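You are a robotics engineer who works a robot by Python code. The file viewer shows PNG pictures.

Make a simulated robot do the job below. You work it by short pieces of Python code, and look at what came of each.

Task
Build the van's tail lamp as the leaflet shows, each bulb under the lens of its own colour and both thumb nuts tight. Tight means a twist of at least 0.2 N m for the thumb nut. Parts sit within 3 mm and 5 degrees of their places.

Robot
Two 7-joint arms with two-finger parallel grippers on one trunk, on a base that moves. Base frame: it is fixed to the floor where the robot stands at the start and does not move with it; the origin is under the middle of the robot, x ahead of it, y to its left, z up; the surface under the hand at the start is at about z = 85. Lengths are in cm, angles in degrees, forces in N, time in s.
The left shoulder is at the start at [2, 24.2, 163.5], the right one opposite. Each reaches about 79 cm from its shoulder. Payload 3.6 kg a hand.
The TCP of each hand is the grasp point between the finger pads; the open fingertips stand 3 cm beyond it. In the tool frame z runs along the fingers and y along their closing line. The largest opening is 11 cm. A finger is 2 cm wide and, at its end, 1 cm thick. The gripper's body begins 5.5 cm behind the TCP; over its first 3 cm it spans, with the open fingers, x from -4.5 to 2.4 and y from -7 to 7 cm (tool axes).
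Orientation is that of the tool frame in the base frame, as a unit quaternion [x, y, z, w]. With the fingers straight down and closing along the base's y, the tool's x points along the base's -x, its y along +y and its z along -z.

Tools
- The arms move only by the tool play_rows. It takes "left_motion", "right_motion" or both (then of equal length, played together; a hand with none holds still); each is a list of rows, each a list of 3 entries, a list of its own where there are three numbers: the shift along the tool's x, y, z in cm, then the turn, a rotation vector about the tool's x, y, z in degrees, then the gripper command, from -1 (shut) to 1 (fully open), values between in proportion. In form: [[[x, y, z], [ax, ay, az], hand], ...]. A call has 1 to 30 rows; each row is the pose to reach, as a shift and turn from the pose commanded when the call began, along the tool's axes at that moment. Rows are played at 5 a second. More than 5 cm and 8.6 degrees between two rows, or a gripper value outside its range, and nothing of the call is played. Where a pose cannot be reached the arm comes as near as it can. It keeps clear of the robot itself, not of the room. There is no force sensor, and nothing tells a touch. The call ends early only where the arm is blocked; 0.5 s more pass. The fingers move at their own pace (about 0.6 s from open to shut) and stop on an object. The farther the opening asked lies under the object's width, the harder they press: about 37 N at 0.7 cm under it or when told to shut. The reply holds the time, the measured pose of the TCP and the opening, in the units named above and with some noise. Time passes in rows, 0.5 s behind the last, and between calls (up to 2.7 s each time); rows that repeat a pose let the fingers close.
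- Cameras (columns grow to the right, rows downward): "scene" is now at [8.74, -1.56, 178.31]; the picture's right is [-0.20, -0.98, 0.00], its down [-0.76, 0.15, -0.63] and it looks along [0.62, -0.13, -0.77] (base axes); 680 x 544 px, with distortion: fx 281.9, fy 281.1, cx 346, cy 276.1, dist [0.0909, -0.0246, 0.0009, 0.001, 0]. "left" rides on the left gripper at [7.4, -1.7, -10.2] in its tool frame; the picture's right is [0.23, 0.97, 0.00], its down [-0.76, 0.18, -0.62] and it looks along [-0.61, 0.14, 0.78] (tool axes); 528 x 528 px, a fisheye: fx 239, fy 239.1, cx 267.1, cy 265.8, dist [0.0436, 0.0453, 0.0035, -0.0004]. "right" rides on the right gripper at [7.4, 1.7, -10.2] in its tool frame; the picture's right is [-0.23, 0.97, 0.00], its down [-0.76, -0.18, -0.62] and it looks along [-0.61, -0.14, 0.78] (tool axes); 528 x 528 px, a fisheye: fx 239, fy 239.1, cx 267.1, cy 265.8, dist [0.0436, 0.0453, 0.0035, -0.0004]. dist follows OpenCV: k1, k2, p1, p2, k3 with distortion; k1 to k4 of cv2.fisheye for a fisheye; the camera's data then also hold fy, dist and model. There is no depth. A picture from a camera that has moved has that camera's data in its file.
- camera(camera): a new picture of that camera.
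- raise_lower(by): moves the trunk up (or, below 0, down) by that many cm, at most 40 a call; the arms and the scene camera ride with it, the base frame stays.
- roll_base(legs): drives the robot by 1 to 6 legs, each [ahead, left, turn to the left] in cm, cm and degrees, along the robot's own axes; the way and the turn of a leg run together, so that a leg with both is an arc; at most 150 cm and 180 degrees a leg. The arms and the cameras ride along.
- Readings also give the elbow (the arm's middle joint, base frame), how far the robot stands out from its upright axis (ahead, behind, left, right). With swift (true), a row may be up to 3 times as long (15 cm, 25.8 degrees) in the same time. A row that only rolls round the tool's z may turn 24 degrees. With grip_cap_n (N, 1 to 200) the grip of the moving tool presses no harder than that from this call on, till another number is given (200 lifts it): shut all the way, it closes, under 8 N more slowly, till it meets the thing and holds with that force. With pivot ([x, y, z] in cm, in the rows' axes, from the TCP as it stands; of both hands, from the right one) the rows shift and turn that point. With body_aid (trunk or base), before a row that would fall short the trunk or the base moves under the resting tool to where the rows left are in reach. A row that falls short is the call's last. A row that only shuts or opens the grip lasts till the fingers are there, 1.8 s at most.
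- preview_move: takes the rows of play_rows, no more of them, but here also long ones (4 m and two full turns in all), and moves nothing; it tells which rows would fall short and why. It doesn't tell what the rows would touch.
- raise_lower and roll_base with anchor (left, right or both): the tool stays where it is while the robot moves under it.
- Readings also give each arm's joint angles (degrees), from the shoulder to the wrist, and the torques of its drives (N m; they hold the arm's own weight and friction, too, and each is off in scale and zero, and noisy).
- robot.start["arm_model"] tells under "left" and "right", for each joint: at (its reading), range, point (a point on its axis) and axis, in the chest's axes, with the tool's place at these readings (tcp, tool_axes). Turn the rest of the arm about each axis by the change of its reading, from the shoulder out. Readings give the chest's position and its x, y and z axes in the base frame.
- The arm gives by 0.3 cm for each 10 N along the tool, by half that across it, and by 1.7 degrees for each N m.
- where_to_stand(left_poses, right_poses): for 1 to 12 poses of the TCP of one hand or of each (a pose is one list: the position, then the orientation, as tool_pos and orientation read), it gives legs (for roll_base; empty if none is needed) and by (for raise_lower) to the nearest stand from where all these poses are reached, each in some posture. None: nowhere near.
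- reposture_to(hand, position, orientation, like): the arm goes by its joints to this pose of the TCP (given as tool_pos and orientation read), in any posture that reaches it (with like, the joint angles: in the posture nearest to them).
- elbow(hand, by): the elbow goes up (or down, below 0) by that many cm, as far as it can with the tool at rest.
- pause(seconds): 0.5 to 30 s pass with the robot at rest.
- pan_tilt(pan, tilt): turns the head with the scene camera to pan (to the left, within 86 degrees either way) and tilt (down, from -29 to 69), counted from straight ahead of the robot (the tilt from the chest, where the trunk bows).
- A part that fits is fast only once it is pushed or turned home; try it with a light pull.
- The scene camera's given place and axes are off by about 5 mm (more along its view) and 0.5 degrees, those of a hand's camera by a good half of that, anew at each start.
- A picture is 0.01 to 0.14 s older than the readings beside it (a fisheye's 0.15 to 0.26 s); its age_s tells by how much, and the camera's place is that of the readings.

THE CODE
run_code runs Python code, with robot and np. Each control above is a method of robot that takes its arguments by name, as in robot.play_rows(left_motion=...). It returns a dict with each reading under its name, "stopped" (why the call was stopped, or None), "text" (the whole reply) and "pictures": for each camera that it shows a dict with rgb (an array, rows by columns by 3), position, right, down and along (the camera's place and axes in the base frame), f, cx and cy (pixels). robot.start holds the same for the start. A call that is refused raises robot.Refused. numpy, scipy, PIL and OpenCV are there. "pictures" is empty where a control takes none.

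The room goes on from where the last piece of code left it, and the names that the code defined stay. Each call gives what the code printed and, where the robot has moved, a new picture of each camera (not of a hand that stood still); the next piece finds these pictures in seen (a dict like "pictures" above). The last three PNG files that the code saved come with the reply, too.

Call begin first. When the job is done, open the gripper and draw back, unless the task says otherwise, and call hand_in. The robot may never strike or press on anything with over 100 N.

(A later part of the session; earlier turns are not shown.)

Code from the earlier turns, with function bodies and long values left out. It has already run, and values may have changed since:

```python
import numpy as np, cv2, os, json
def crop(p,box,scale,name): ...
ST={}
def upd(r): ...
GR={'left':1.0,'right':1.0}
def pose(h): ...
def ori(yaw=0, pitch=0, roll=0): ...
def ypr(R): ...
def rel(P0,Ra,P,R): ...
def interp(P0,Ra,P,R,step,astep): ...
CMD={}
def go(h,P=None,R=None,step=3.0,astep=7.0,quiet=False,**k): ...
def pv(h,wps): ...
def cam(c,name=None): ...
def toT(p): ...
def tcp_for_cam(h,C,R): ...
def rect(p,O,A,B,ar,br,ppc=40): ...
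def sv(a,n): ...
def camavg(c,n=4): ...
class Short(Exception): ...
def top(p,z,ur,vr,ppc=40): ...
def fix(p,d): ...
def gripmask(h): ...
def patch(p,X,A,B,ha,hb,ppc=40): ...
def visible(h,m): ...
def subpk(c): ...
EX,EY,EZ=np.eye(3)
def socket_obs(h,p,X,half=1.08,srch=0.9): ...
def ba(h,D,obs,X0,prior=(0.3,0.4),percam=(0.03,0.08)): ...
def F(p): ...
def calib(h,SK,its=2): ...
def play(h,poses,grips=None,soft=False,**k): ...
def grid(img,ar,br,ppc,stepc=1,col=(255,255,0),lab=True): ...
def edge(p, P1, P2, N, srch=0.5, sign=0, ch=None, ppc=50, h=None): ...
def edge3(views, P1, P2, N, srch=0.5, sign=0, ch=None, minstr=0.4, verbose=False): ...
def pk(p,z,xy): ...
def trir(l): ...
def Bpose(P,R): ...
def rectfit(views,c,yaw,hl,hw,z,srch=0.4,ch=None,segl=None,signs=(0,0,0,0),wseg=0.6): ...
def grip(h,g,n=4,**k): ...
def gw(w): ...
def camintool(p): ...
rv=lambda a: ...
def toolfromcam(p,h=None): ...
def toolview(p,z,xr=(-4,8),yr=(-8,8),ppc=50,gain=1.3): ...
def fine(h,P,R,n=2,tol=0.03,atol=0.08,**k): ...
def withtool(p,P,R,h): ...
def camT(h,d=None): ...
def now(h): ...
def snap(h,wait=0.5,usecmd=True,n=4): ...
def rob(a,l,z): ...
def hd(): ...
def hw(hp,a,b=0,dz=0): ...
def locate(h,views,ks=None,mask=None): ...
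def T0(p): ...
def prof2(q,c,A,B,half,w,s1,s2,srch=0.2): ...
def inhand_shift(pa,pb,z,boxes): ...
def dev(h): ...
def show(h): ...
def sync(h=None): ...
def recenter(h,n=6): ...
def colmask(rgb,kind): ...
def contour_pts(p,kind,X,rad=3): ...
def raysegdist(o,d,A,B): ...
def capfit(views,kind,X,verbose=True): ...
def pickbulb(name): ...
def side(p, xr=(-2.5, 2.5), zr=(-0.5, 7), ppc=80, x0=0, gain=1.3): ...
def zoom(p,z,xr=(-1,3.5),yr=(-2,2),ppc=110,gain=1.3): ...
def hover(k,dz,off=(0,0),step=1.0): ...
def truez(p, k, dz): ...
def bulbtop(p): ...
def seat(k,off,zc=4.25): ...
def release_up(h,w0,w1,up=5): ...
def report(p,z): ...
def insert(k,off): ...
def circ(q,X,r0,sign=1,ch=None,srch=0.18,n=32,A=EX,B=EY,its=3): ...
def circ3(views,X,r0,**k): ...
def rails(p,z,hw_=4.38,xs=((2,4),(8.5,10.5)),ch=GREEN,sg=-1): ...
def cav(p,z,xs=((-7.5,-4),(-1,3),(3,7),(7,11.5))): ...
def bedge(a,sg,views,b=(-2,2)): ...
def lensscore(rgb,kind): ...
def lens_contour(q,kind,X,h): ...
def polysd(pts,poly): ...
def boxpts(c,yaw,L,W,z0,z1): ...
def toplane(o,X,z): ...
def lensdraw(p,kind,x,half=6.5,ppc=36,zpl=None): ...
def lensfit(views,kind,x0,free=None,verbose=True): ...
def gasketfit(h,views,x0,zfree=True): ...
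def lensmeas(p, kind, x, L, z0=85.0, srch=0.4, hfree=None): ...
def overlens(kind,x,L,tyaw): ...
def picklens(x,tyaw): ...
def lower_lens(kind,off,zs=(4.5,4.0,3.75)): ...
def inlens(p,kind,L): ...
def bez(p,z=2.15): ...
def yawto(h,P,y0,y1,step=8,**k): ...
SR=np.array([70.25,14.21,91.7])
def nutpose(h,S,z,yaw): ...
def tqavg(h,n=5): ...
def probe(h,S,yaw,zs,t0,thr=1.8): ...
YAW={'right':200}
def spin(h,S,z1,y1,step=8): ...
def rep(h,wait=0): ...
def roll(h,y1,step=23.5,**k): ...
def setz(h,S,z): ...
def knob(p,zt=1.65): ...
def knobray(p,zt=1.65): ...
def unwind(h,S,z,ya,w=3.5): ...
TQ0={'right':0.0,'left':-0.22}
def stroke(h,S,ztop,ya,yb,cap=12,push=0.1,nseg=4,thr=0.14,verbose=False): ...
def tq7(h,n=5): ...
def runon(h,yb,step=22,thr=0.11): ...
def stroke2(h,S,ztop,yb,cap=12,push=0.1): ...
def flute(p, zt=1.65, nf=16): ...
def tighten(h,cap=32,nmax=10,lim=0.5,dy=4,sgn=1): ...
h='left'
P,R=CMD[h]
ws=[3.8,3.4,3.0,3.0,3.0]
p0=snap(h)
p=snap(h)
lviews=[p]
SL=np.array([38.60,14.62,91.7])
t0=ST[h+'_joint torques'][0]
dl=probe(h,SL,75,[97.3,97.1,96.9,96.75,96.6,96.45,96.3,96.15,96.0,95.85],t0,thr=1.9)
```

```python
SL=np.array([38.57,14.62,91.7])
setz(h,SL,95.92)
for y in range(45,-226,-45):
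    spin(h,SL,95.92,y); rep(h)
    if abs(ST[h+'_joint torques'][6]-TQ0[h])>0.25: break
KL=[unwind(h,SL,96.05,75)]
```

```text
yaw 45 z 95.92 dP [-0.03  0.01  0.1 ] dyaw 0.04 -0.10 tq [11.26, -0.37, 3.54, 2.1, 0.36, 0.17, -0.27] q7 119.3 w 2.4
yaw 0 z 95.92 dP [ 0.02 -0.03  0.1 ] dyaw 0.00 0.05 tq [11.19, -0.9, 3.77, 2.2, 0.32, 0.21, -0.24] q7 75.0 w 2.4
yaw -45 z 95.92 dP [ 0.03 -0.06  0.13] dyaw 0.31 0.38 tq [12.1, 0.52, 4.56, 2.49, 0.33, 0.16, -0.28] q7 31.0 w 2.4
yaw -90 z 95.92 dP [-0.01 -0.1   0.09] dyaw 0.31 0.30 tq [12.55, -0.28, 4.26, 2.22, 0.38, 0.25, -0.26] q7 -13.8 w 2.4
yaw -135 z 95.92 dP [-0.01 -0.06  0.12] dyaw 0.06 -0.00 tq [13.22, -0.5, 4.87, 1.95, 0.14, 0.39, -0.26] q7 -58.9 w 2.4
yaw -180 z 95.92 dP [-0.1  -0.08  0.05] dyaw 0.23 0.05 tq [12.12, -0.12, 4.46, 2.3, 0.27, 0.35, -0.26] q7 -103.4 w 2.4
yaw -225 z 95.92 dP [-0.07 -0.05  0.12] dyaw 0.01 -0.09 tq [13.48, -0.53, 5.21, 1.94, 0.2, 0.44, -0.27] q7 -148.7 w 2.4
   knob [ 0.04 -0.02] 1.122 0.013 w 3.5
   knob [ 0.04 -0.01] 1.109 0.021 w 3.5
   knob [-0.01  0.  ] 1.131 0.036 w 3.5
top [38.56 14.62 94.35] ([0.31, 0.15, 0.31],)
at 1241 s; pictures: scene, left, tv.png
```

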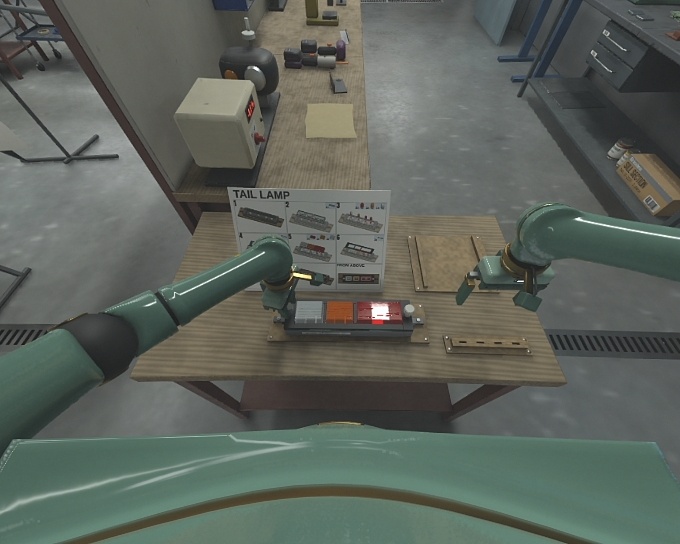

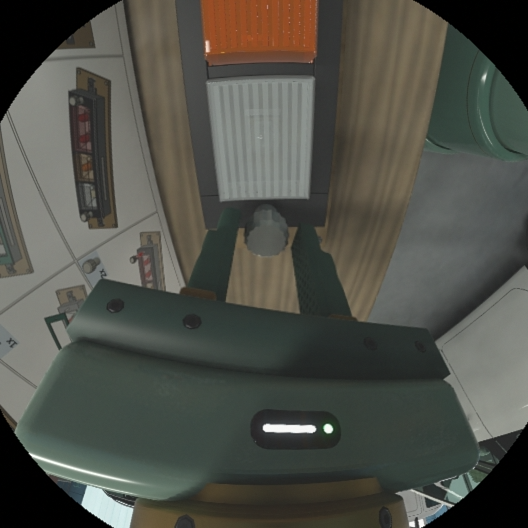

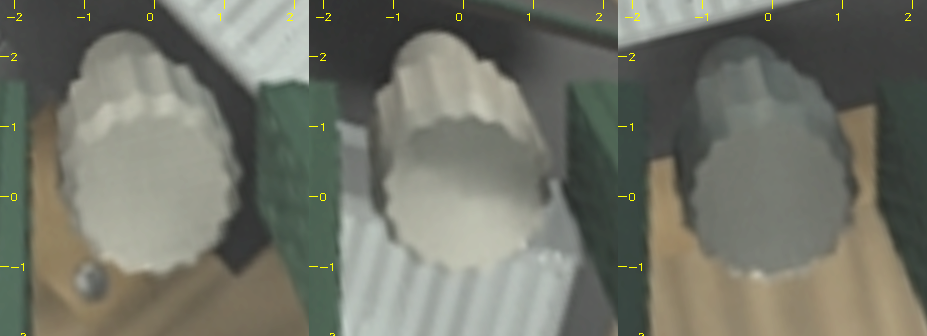

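```python
def runon(h,yb,step=22,thr=0.13):
    L=[]; y0=YAW[h]; n=max(1,int(np.ceil(abs(yb-y0)/step))); c=0
    for i in range(1,n+1):
        roll(h,y0+(yb-y0)*i/n); t=ST[h+'_joint torques'][6]-TQ0[h]; L.append((round(YAW[h]),round(t,2)))
        c=c+1 if abs(t)>thr else 0
        if c>=2: print('run',L,ST[h+'_gripper_width']); return True
    print('run',L,ST[h+'_gripper_width']); return False
for i in range(5):
    hit=stroke2(h,SL,max(KL[-1][2],94.08),-225,push=0.08)
    if hit: break
    KL.append(unwind(h,SL,max(KL[-1][2]+1.65-0.08,95.7),75))
p=rep(h); sv(toolview(p,1.65,(-2,2.8),(-2.2,2.2),110),'tv2.png'); print(hit,knob(p),flute(p))
```

```text
run [(54, 0.01), (32, -0.03), (11, -0.05), (-11, 0.01), (-32, -0.06), (-54, 0.01), (-75, -0.02), (-96, -0.02), (-118, -0.01), (-139, -0.02), (-161, -0.01), (-182, -0.05), (-204, -0.05), (-225, 0.07)] 2.43
   knob [-0.04  0.02] 1.122 0.022 w 3.45
   knob [ 0.   -0.02] 1.127 0.016 w 3.45
   knob [0.02 0.06] 1.104 0.01 w 3.45
top [38.56 14.58 94.28] ([0.17, 0.34, 0.43],)
run [(54, -0.01), (32, -0.06), (11, -0.07), (-11, -0.05), (-32, -0.02), (-54, -0.02), (-75, -0.06), (-96, -0.08), (-118, -0.03), (-139, -0.04), (-161, -0.06), (-182, -0.02), (-204, 0.06), (-225, -0.04)] 2.44
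   knob [-0.02  0.02] 1.118 0.016 w 3.56
   knob [-0.06 -0.01] 1.12 0.024 w 3.56
   knob [ 0.01 -0.02] 1.117 0.021 w 3.56
top [38.6  14.62 94.24] ([0.25, 0.18, 0.29],)
run [(54, -0.05), (32, -0.08), (11, -0.04), (-11, -0.03), (-32, 0.01), (-54, -0.04), (-75, 0.0), (-96, 0.05), (-118, -0.08), (-139, -0.04), (-161, -0.04), (-182, -0.06), (-204, -0.03), (-225, -0.08)] 2.47
   knob [ 0.03 -0.06] 1.123 0.014 w 3.47
   knob [-0.05  0.01] 1.116 0.017 w 3.47
   knob [ 0.06 -0.02] 1.108 0.03 w 3.47
top [38.59 14.65 94.15] ([0.89, 0.46, 0.62],)
run [(54, -0.08), (32, -0.05), (11, -0.03), (-11, -0.01), (-32, -0.08), (-54, 0.0), (-75, -0.01), (-96, -0.08), (-118, -0.12), (-139, -0.14), (-161, -0.2)] 2.44
yaw -160.71428571428572 z 95.72 dP [ 0.01 -0.15 -0.01] dyaw -0.10 -0.15 tq [12.46, 0.11, 4.33, 2.12, 0.35, 0.02, -0.43] q7 -85.0 w 2.44
True (array([-0.  ,  0.  ,  1.65]), np.float64(1.1211457927083892), np.float64(0.02299969154704178)) (-2.9, 1.6)
at 1307 s; pictures: scene, left, tv.png, tv2.png
```

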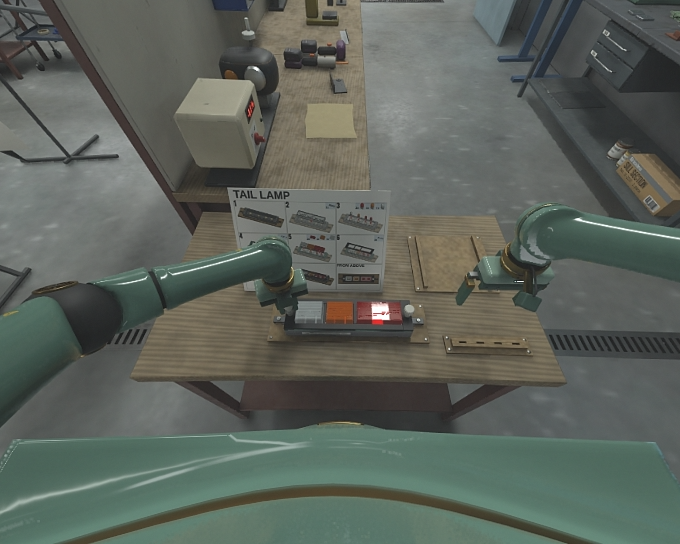

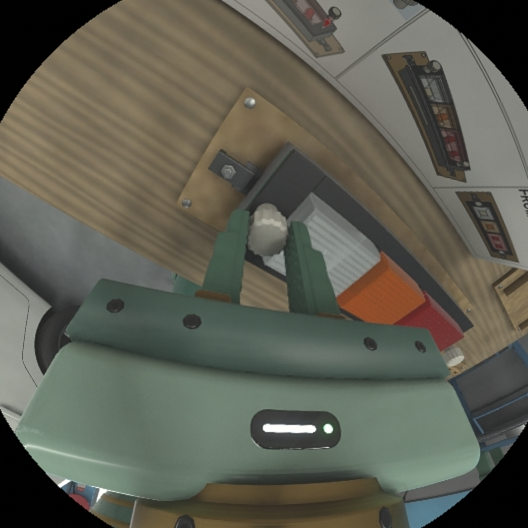

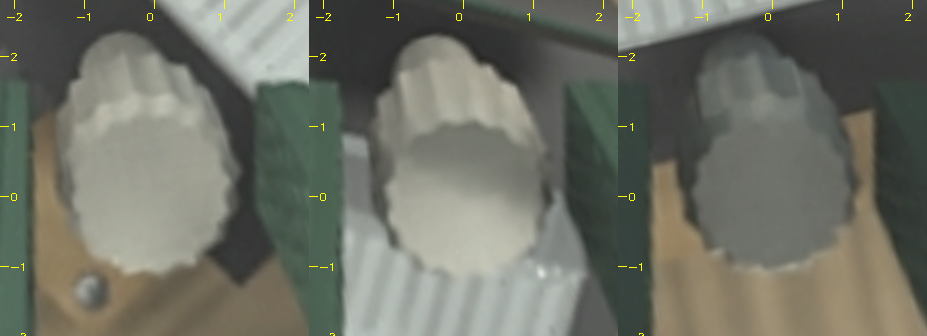

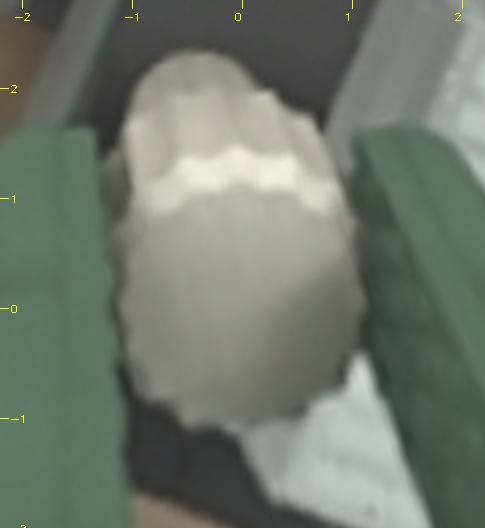

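```python
KL.append(unwind(h,SL,95.72,-90))
p=snap(h); ph=flute(p); print(ph)
roll(h,YAW[h]+((-7-ph[0]+11.25)%22.5-11.25))
P,R=CMD[h]; play(h,[(P,R)]*3,[gw(3.1)]*3,grip_cap_n=30); play(h,[(P,R)]*4,[-1]*4)
p=snap(h); print('start',flute(p),p['w'],tq7(h,3)[0]-TQ0[h])
c=0
for i in range(12):
    roll(h,YAW[h]-10,step=1.0); t=-(ST[h+'_joint torques'][6]-TQ0[h]); p=snap(h,wait=0); t2=np.round(-(np.array(tq7(h,2)[1])-TQ0[h]),2)
    print(round(YAW[h],1),round(t,2),t2,flute(p),ST[h+'_gripper_width'],ST[h+'_joint angles'][6])
    c+= t>0.40
    if c>=2 or t>0.5: break
```

```text
knob [0.04 0.05] 1.156 0.026 w 3.47
   knob [-0.03  0.  ] 1.154 0.024 w 3.47
   knob [0.01 0.04] 1.143 0.035 w 3.47
top [38.59 14.64 94.06] ([0.4, 0.71, 0.51],)
(5.8, 0.3)
start (-10.9, 0.6) 2.47 0.003333333333333327
-90.3 0.17 [0.05 0.05] (-2.1, 0.4) 2.47 -14.8
-100.3 0.21 [0.11 0.07] (-8.6, 2.2) 2.47 -24.6
-110.3 0.21 [0.09 0.1 ] (-9.0, 2.2) 2.47 -34.8
-120.3 0.19 [0.12 0.09] (-3.8, 1.2) 2.47 -44.5
-130.3 0.24 [0.15 0.08] (-10.2, 0.5) 2.47 -54.3
-140.3 0.23 [0.17 0.1 ] (-10.6, 2.3) 2.47 -64.1
-150.3 0.31 [0.13 0.09] (-9.6, 2.0) 2.47 -74.4
-160.3 0.3 [0.19 0.08] (-7.9, 1.5) 2.47 -84.1
-170.3 0.3 [0.15 0.11] (-6.9, 2.3) 2.47 -93.9
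-180.3 0.24 [0.15 0.08] (-10.2, 3.7) 2.47 -104.0
-190.3 0.39 [0.18 0.1 ] (-10.6, 3.6) 2.47 -113.7
-200.3 0.44 [0.21 0.14] (-10.9, 3.5) 2.47 -123.8
at 1356 s; pictures: scene, left, tv.png
```

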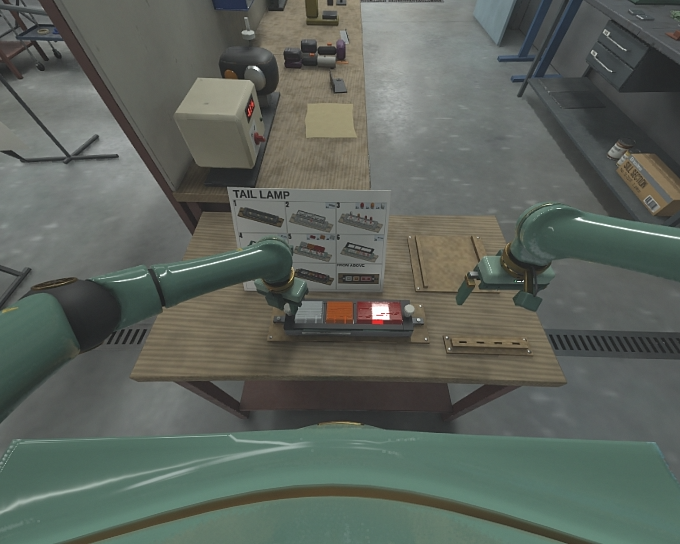

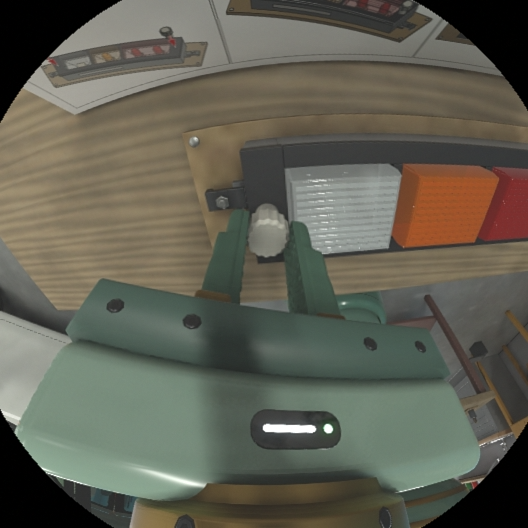

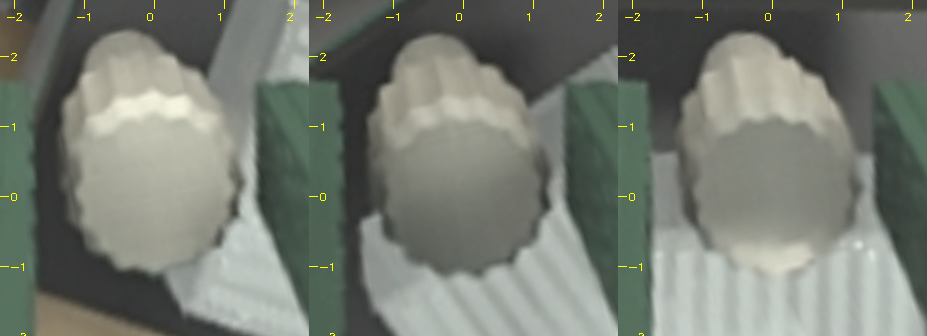

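```python
for i in range(3):
    roll(h,YAW[h]-7,step=0.7); t=-(ST[h+'_joint torques'][6]-TQ0[h]); p=snap(h,wait=0); t2=np.round(-(np.array(tq7(h,2)[1])-TQ0[h]),2)
    print(round(YAW[h],1),round(t,2),t2,flute(p),ST[h+'_gripper_width'],ST[h+'_joint angles'][6])
    if t>0.47: break
P,R=CMD[h]; play(h,[(P,R)]*4,[gw(2.9),gw(3.4),gw(4.0),gw(4.0)]); p=snap(h); print(flute(p),p['w'],tq7(h,4)[0]-TQ0[h])
```

```text
-207.3 0.39 [0.17 0.14] (-10.9, 3.1) 2.47 -130.6
-214.3 0.45 [0.21 0.16] (11.2, 3.3) 2.47 -137.5
-221.3 0.46 [0.25 0.1 ] (-10.5, 1.4) 2.47 -144.5
(9.8, 1.5) 4.06 2.7755575615628914e-17
at 1370 s; pictures: scene, left
```

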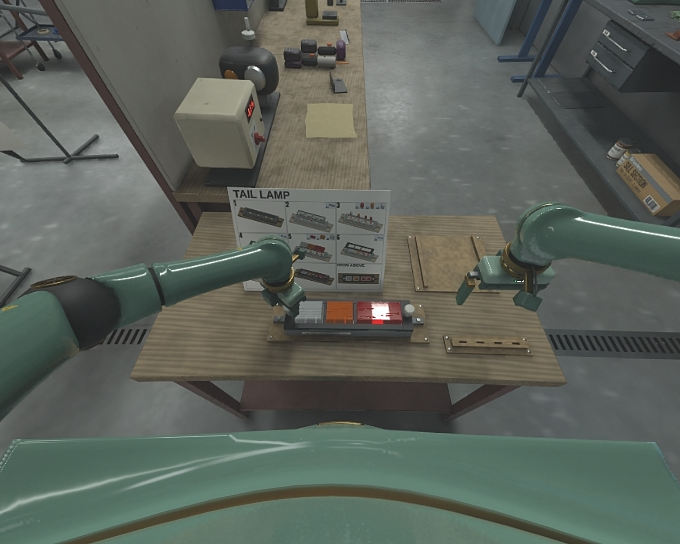

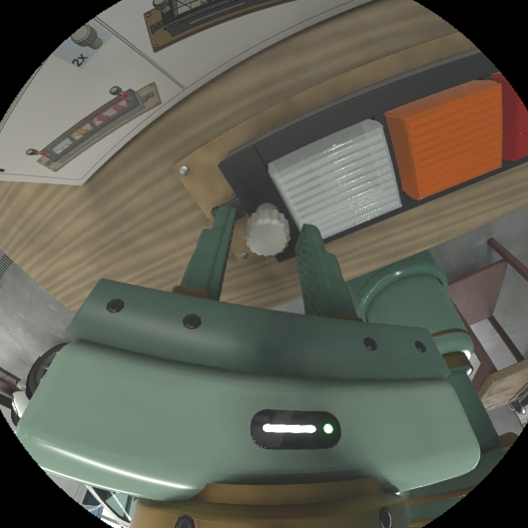

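```python
P,R=CMD[h]; go(h,P+[0,0,2.5],R,step=0.8,quiet=True); go(h,P+[0,0,7],R,step=2,quiet=True); GR[h]=1.0; roll(h,-90)
r=pv(h,[((33,14.6,101),ori(-90,25)),((32,14.6,98),ori(-90,52)),((34,14.6,94.2),ori(-90,52))])
if 'every row is in reach' in r['text']:
    go(h,(33,14.6,101),ori(-90,25),quiet=True); go(h,(32,14.6,98),ori(-90,52),quiet=True); go(h,(34,14.6,94.2),ori(-90,52),step=1.5)
    p=snap(h,n=8); q=F(p); print(q['position'])
    im=rect(q,[38.58,0,0],EY,EZ,(9.6,19.6),(86.5,95),95); sv(grid(im*1.4,(9.6,19.6),(86.5,95),95,0.5),'sd.png'); sideL=p
```

```text
every row is in reach
left P [33.88 14.61 94.09] ypr [-90.14  51.97   0.06] w 10.96 q [34.7, 27.3, -52.6, 45.2, 131.3, -75.1, -87.1] elb [ 16. -10. 122.]
[21.58 12.84 94.63]
at 1378 s; pictures: scene, left, sd.png
```

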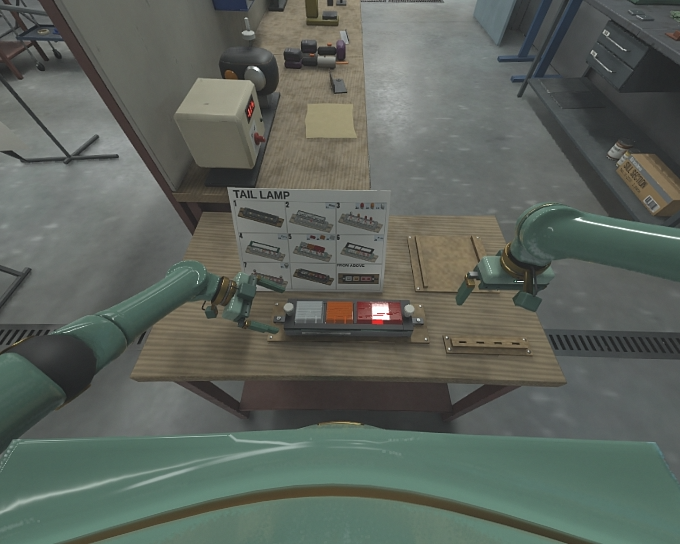

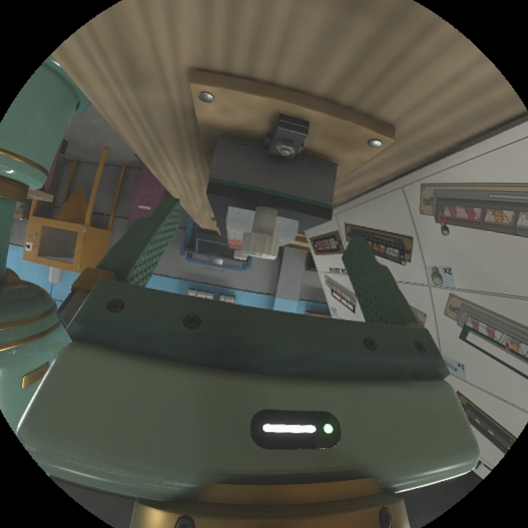

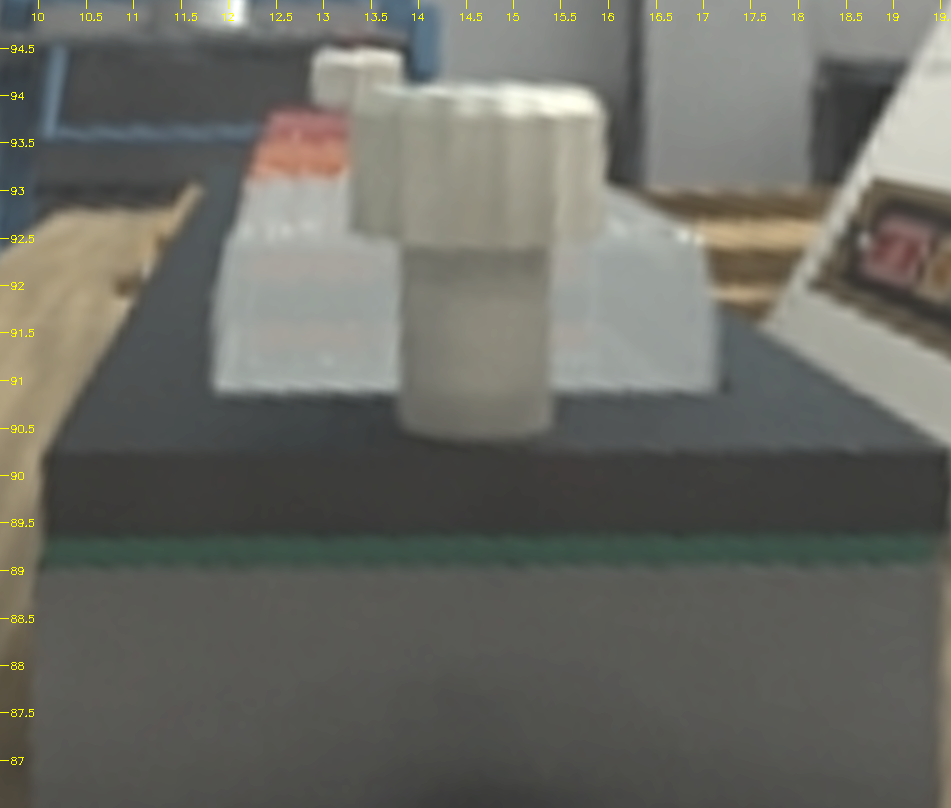

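```python
go(h,(30,14.6,97),ori(-90,52),step=1.5,quiet=True); go(h,(27,12,103),ori(-90,25),quiet=True); go(h,(24,8,108),ori(-45,0),quiet=True); go(h,(20,4,110),ori(0,0))
h='right'
go(h,(SR[0],SR[1],103),ori(0,0),quiet=True); YAW[h]=0; GR[h]=gw(4.5); roll(h,165); setz(h,SR,99); grip(h,gw(4.5),4); setz(h,SR,97.6); p=snap(h); X=knob(p,97.6-94.05); print(X,p['w'])
assert np.linalg.norm(X[0][:2])<0.25
go(h,*nutpose(h,SR,95.7,165),step=0.7); p=snap(h); ph=flute(p); print(knob(p),ph,p['w'])
roll(h,YAW[h]+((-8.5-ph[0]+11.25)%22.5-11.25))
P,R=CMD[h]; play(h,[(P,R)]*3,[gw(3.1)]*3,grip_cap_n=28); play(h,[(P,R)]*4,[-1]*4)
p=snap(h); print('start',flute(p),p['w'],tq7(h,3)[0])
for i in range(2):
    roll(h,YAW[h]-3,step=0.5); t=ST[h+'_joint torques'][6]; p=snap(h,wait=0); t2=tq7(h,2)[1]
    print(round(YAW[h],1),t,t2,flute(p),ST[h+'_gripper_width'])
```

```text
left P [ 19.89   3.98 109.86] ypr [ 0.13  0.22 -0.11] w 10.96 q [53.1, 69.5, -77.0, 118.9, 94.7, -91.7, 78.1] elb [  0. -16. 137.]
grip right -0.18181818181818177 w 4.49
(array([0.04, 0.02, 3.55]), np.float64(1.272484075532053), np.float64(0.009108758994849742)) 4.49
right P [70.2  14.25 95.78] ypr [164.96   0.14  -0.05] w 4.49 q [56.6, 27.8, -92.3, 73.9, 85.9, -76.8, -91.1] elb [ 89.  -4. 128.]
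(array([-0.09,  0.03,  1.65]), np.float64(1.1410409021382104), np.float64(0.01685644790249781)) (5.9, 3.2) 4.49
start (-8.9, 1.7) 2.45 0.0
170.1 0.42 [0.31, 0.37] (10.0, 2.0) 2.5
167.1 0.37 [0.27, 0.3] (7.0, 2.6) 2.5
at 1401 s; pictures: scene, right, left
```

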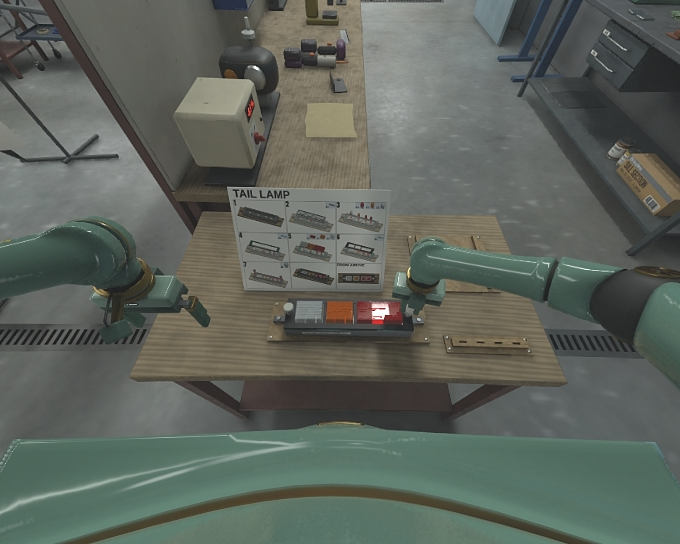

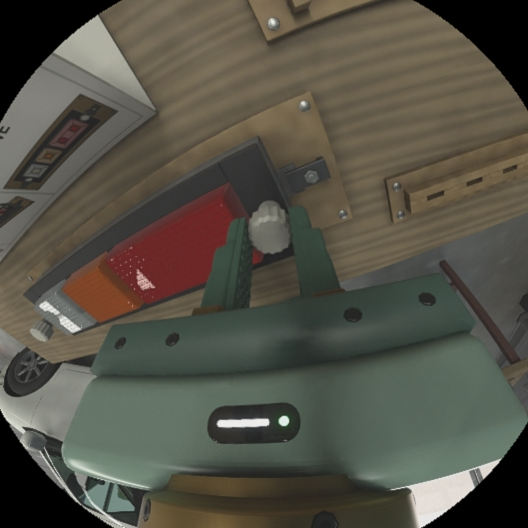

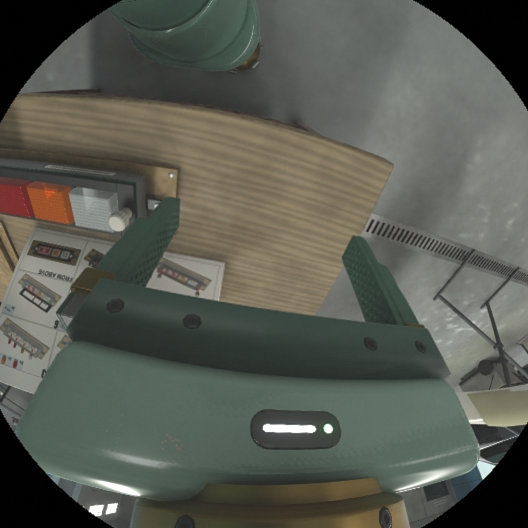

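```python
P,R=CMD[h]; play(h,[(P,R)]*4,[gw(2.9),gw(3.4),gw(4.0),gw(4.0)]); print(ST[h+'_gripper_width'])
go(h,P+[0,0,2.5],R,step=0.8,quiet=True); go(h,P+[0,0,9],R,step=2,quiet=True); GR[h]=1.0; roll(h,0)
r=pv(h,[((56,16,106),ori(0,0))])
if 'every row is in reach' in r['text']:
    go(h,(56,16,106),ori(0,0)); p=snap(h,n=8)
    sv(grid(top(F(p),90.5,(32,77),(7,22),26)*1.25,(32,77),(7,22),26,2),'tp.png')
go(h,(84,4,112),ori(0,0))
s=camavg('scene',6); crop(s,(220,180,440,350),5,'s.png')
print(ST['left_gripper_width'],ST['right_gripper_width'])
```

```text
3.96
every row is in reach
right P [ 56.03  16.12 105.94] ypr [-0.13 -0.11  0.15] w 10.99 q [71.3, 10.5, -97.7, 72.4, 100.5, -88.2, 91.1] elb [ 80.   2. 134.]
right P [ 84.05   3.92 112.02] ypr [-0.06 -0.08 -0.11] w 10.99 q [74.7, 68.7, -98.3, 120.9, 98.0, -87.2, 80.4] elb [105. -14. 140.]
10.96 10.99
at 1412 s; pictures: scene, right, tp.png, s.png
```

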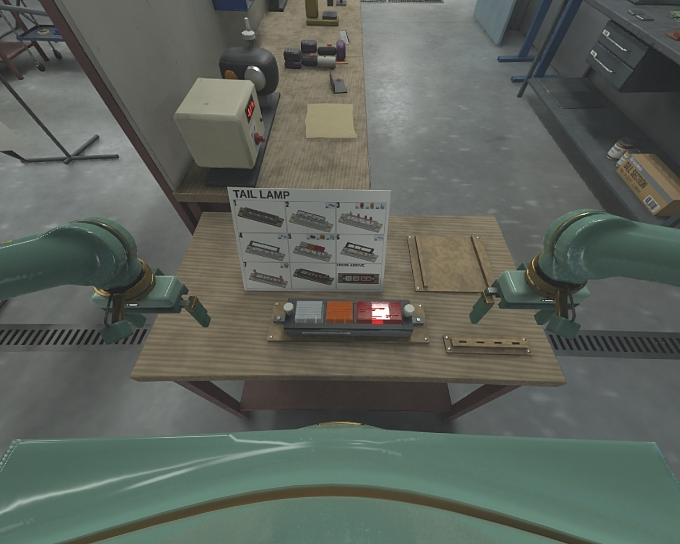

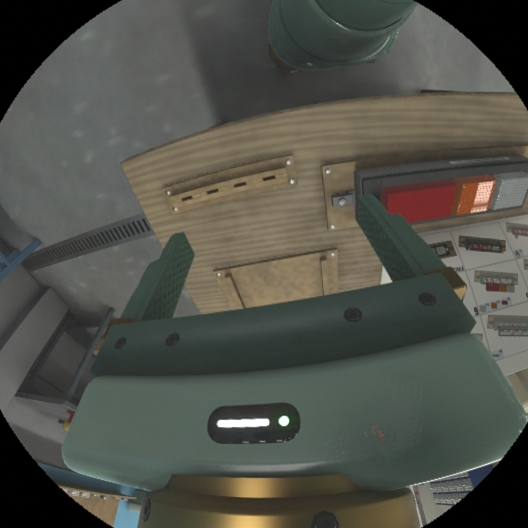

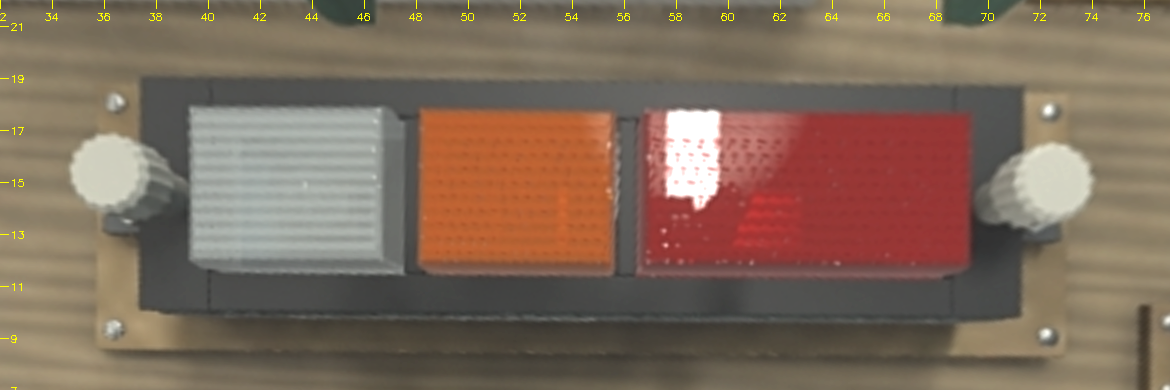

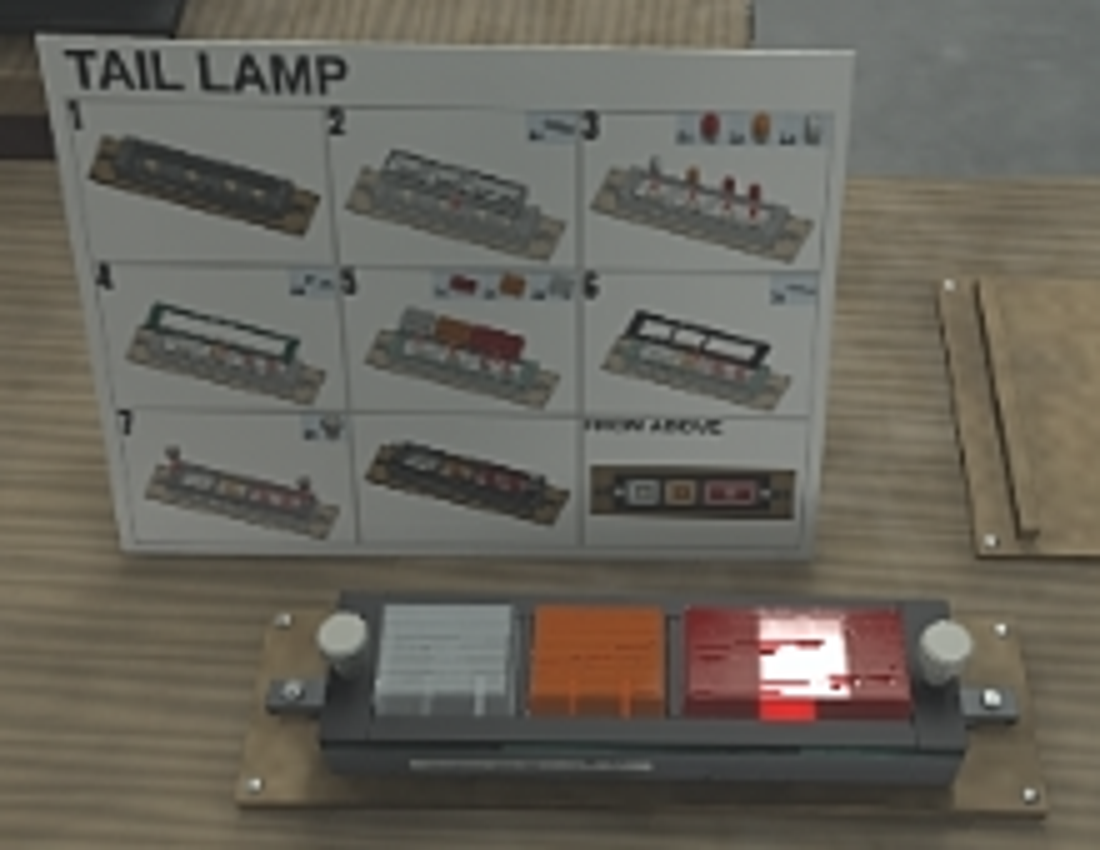

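Request:
hand_in()

```text
Handed in.
```

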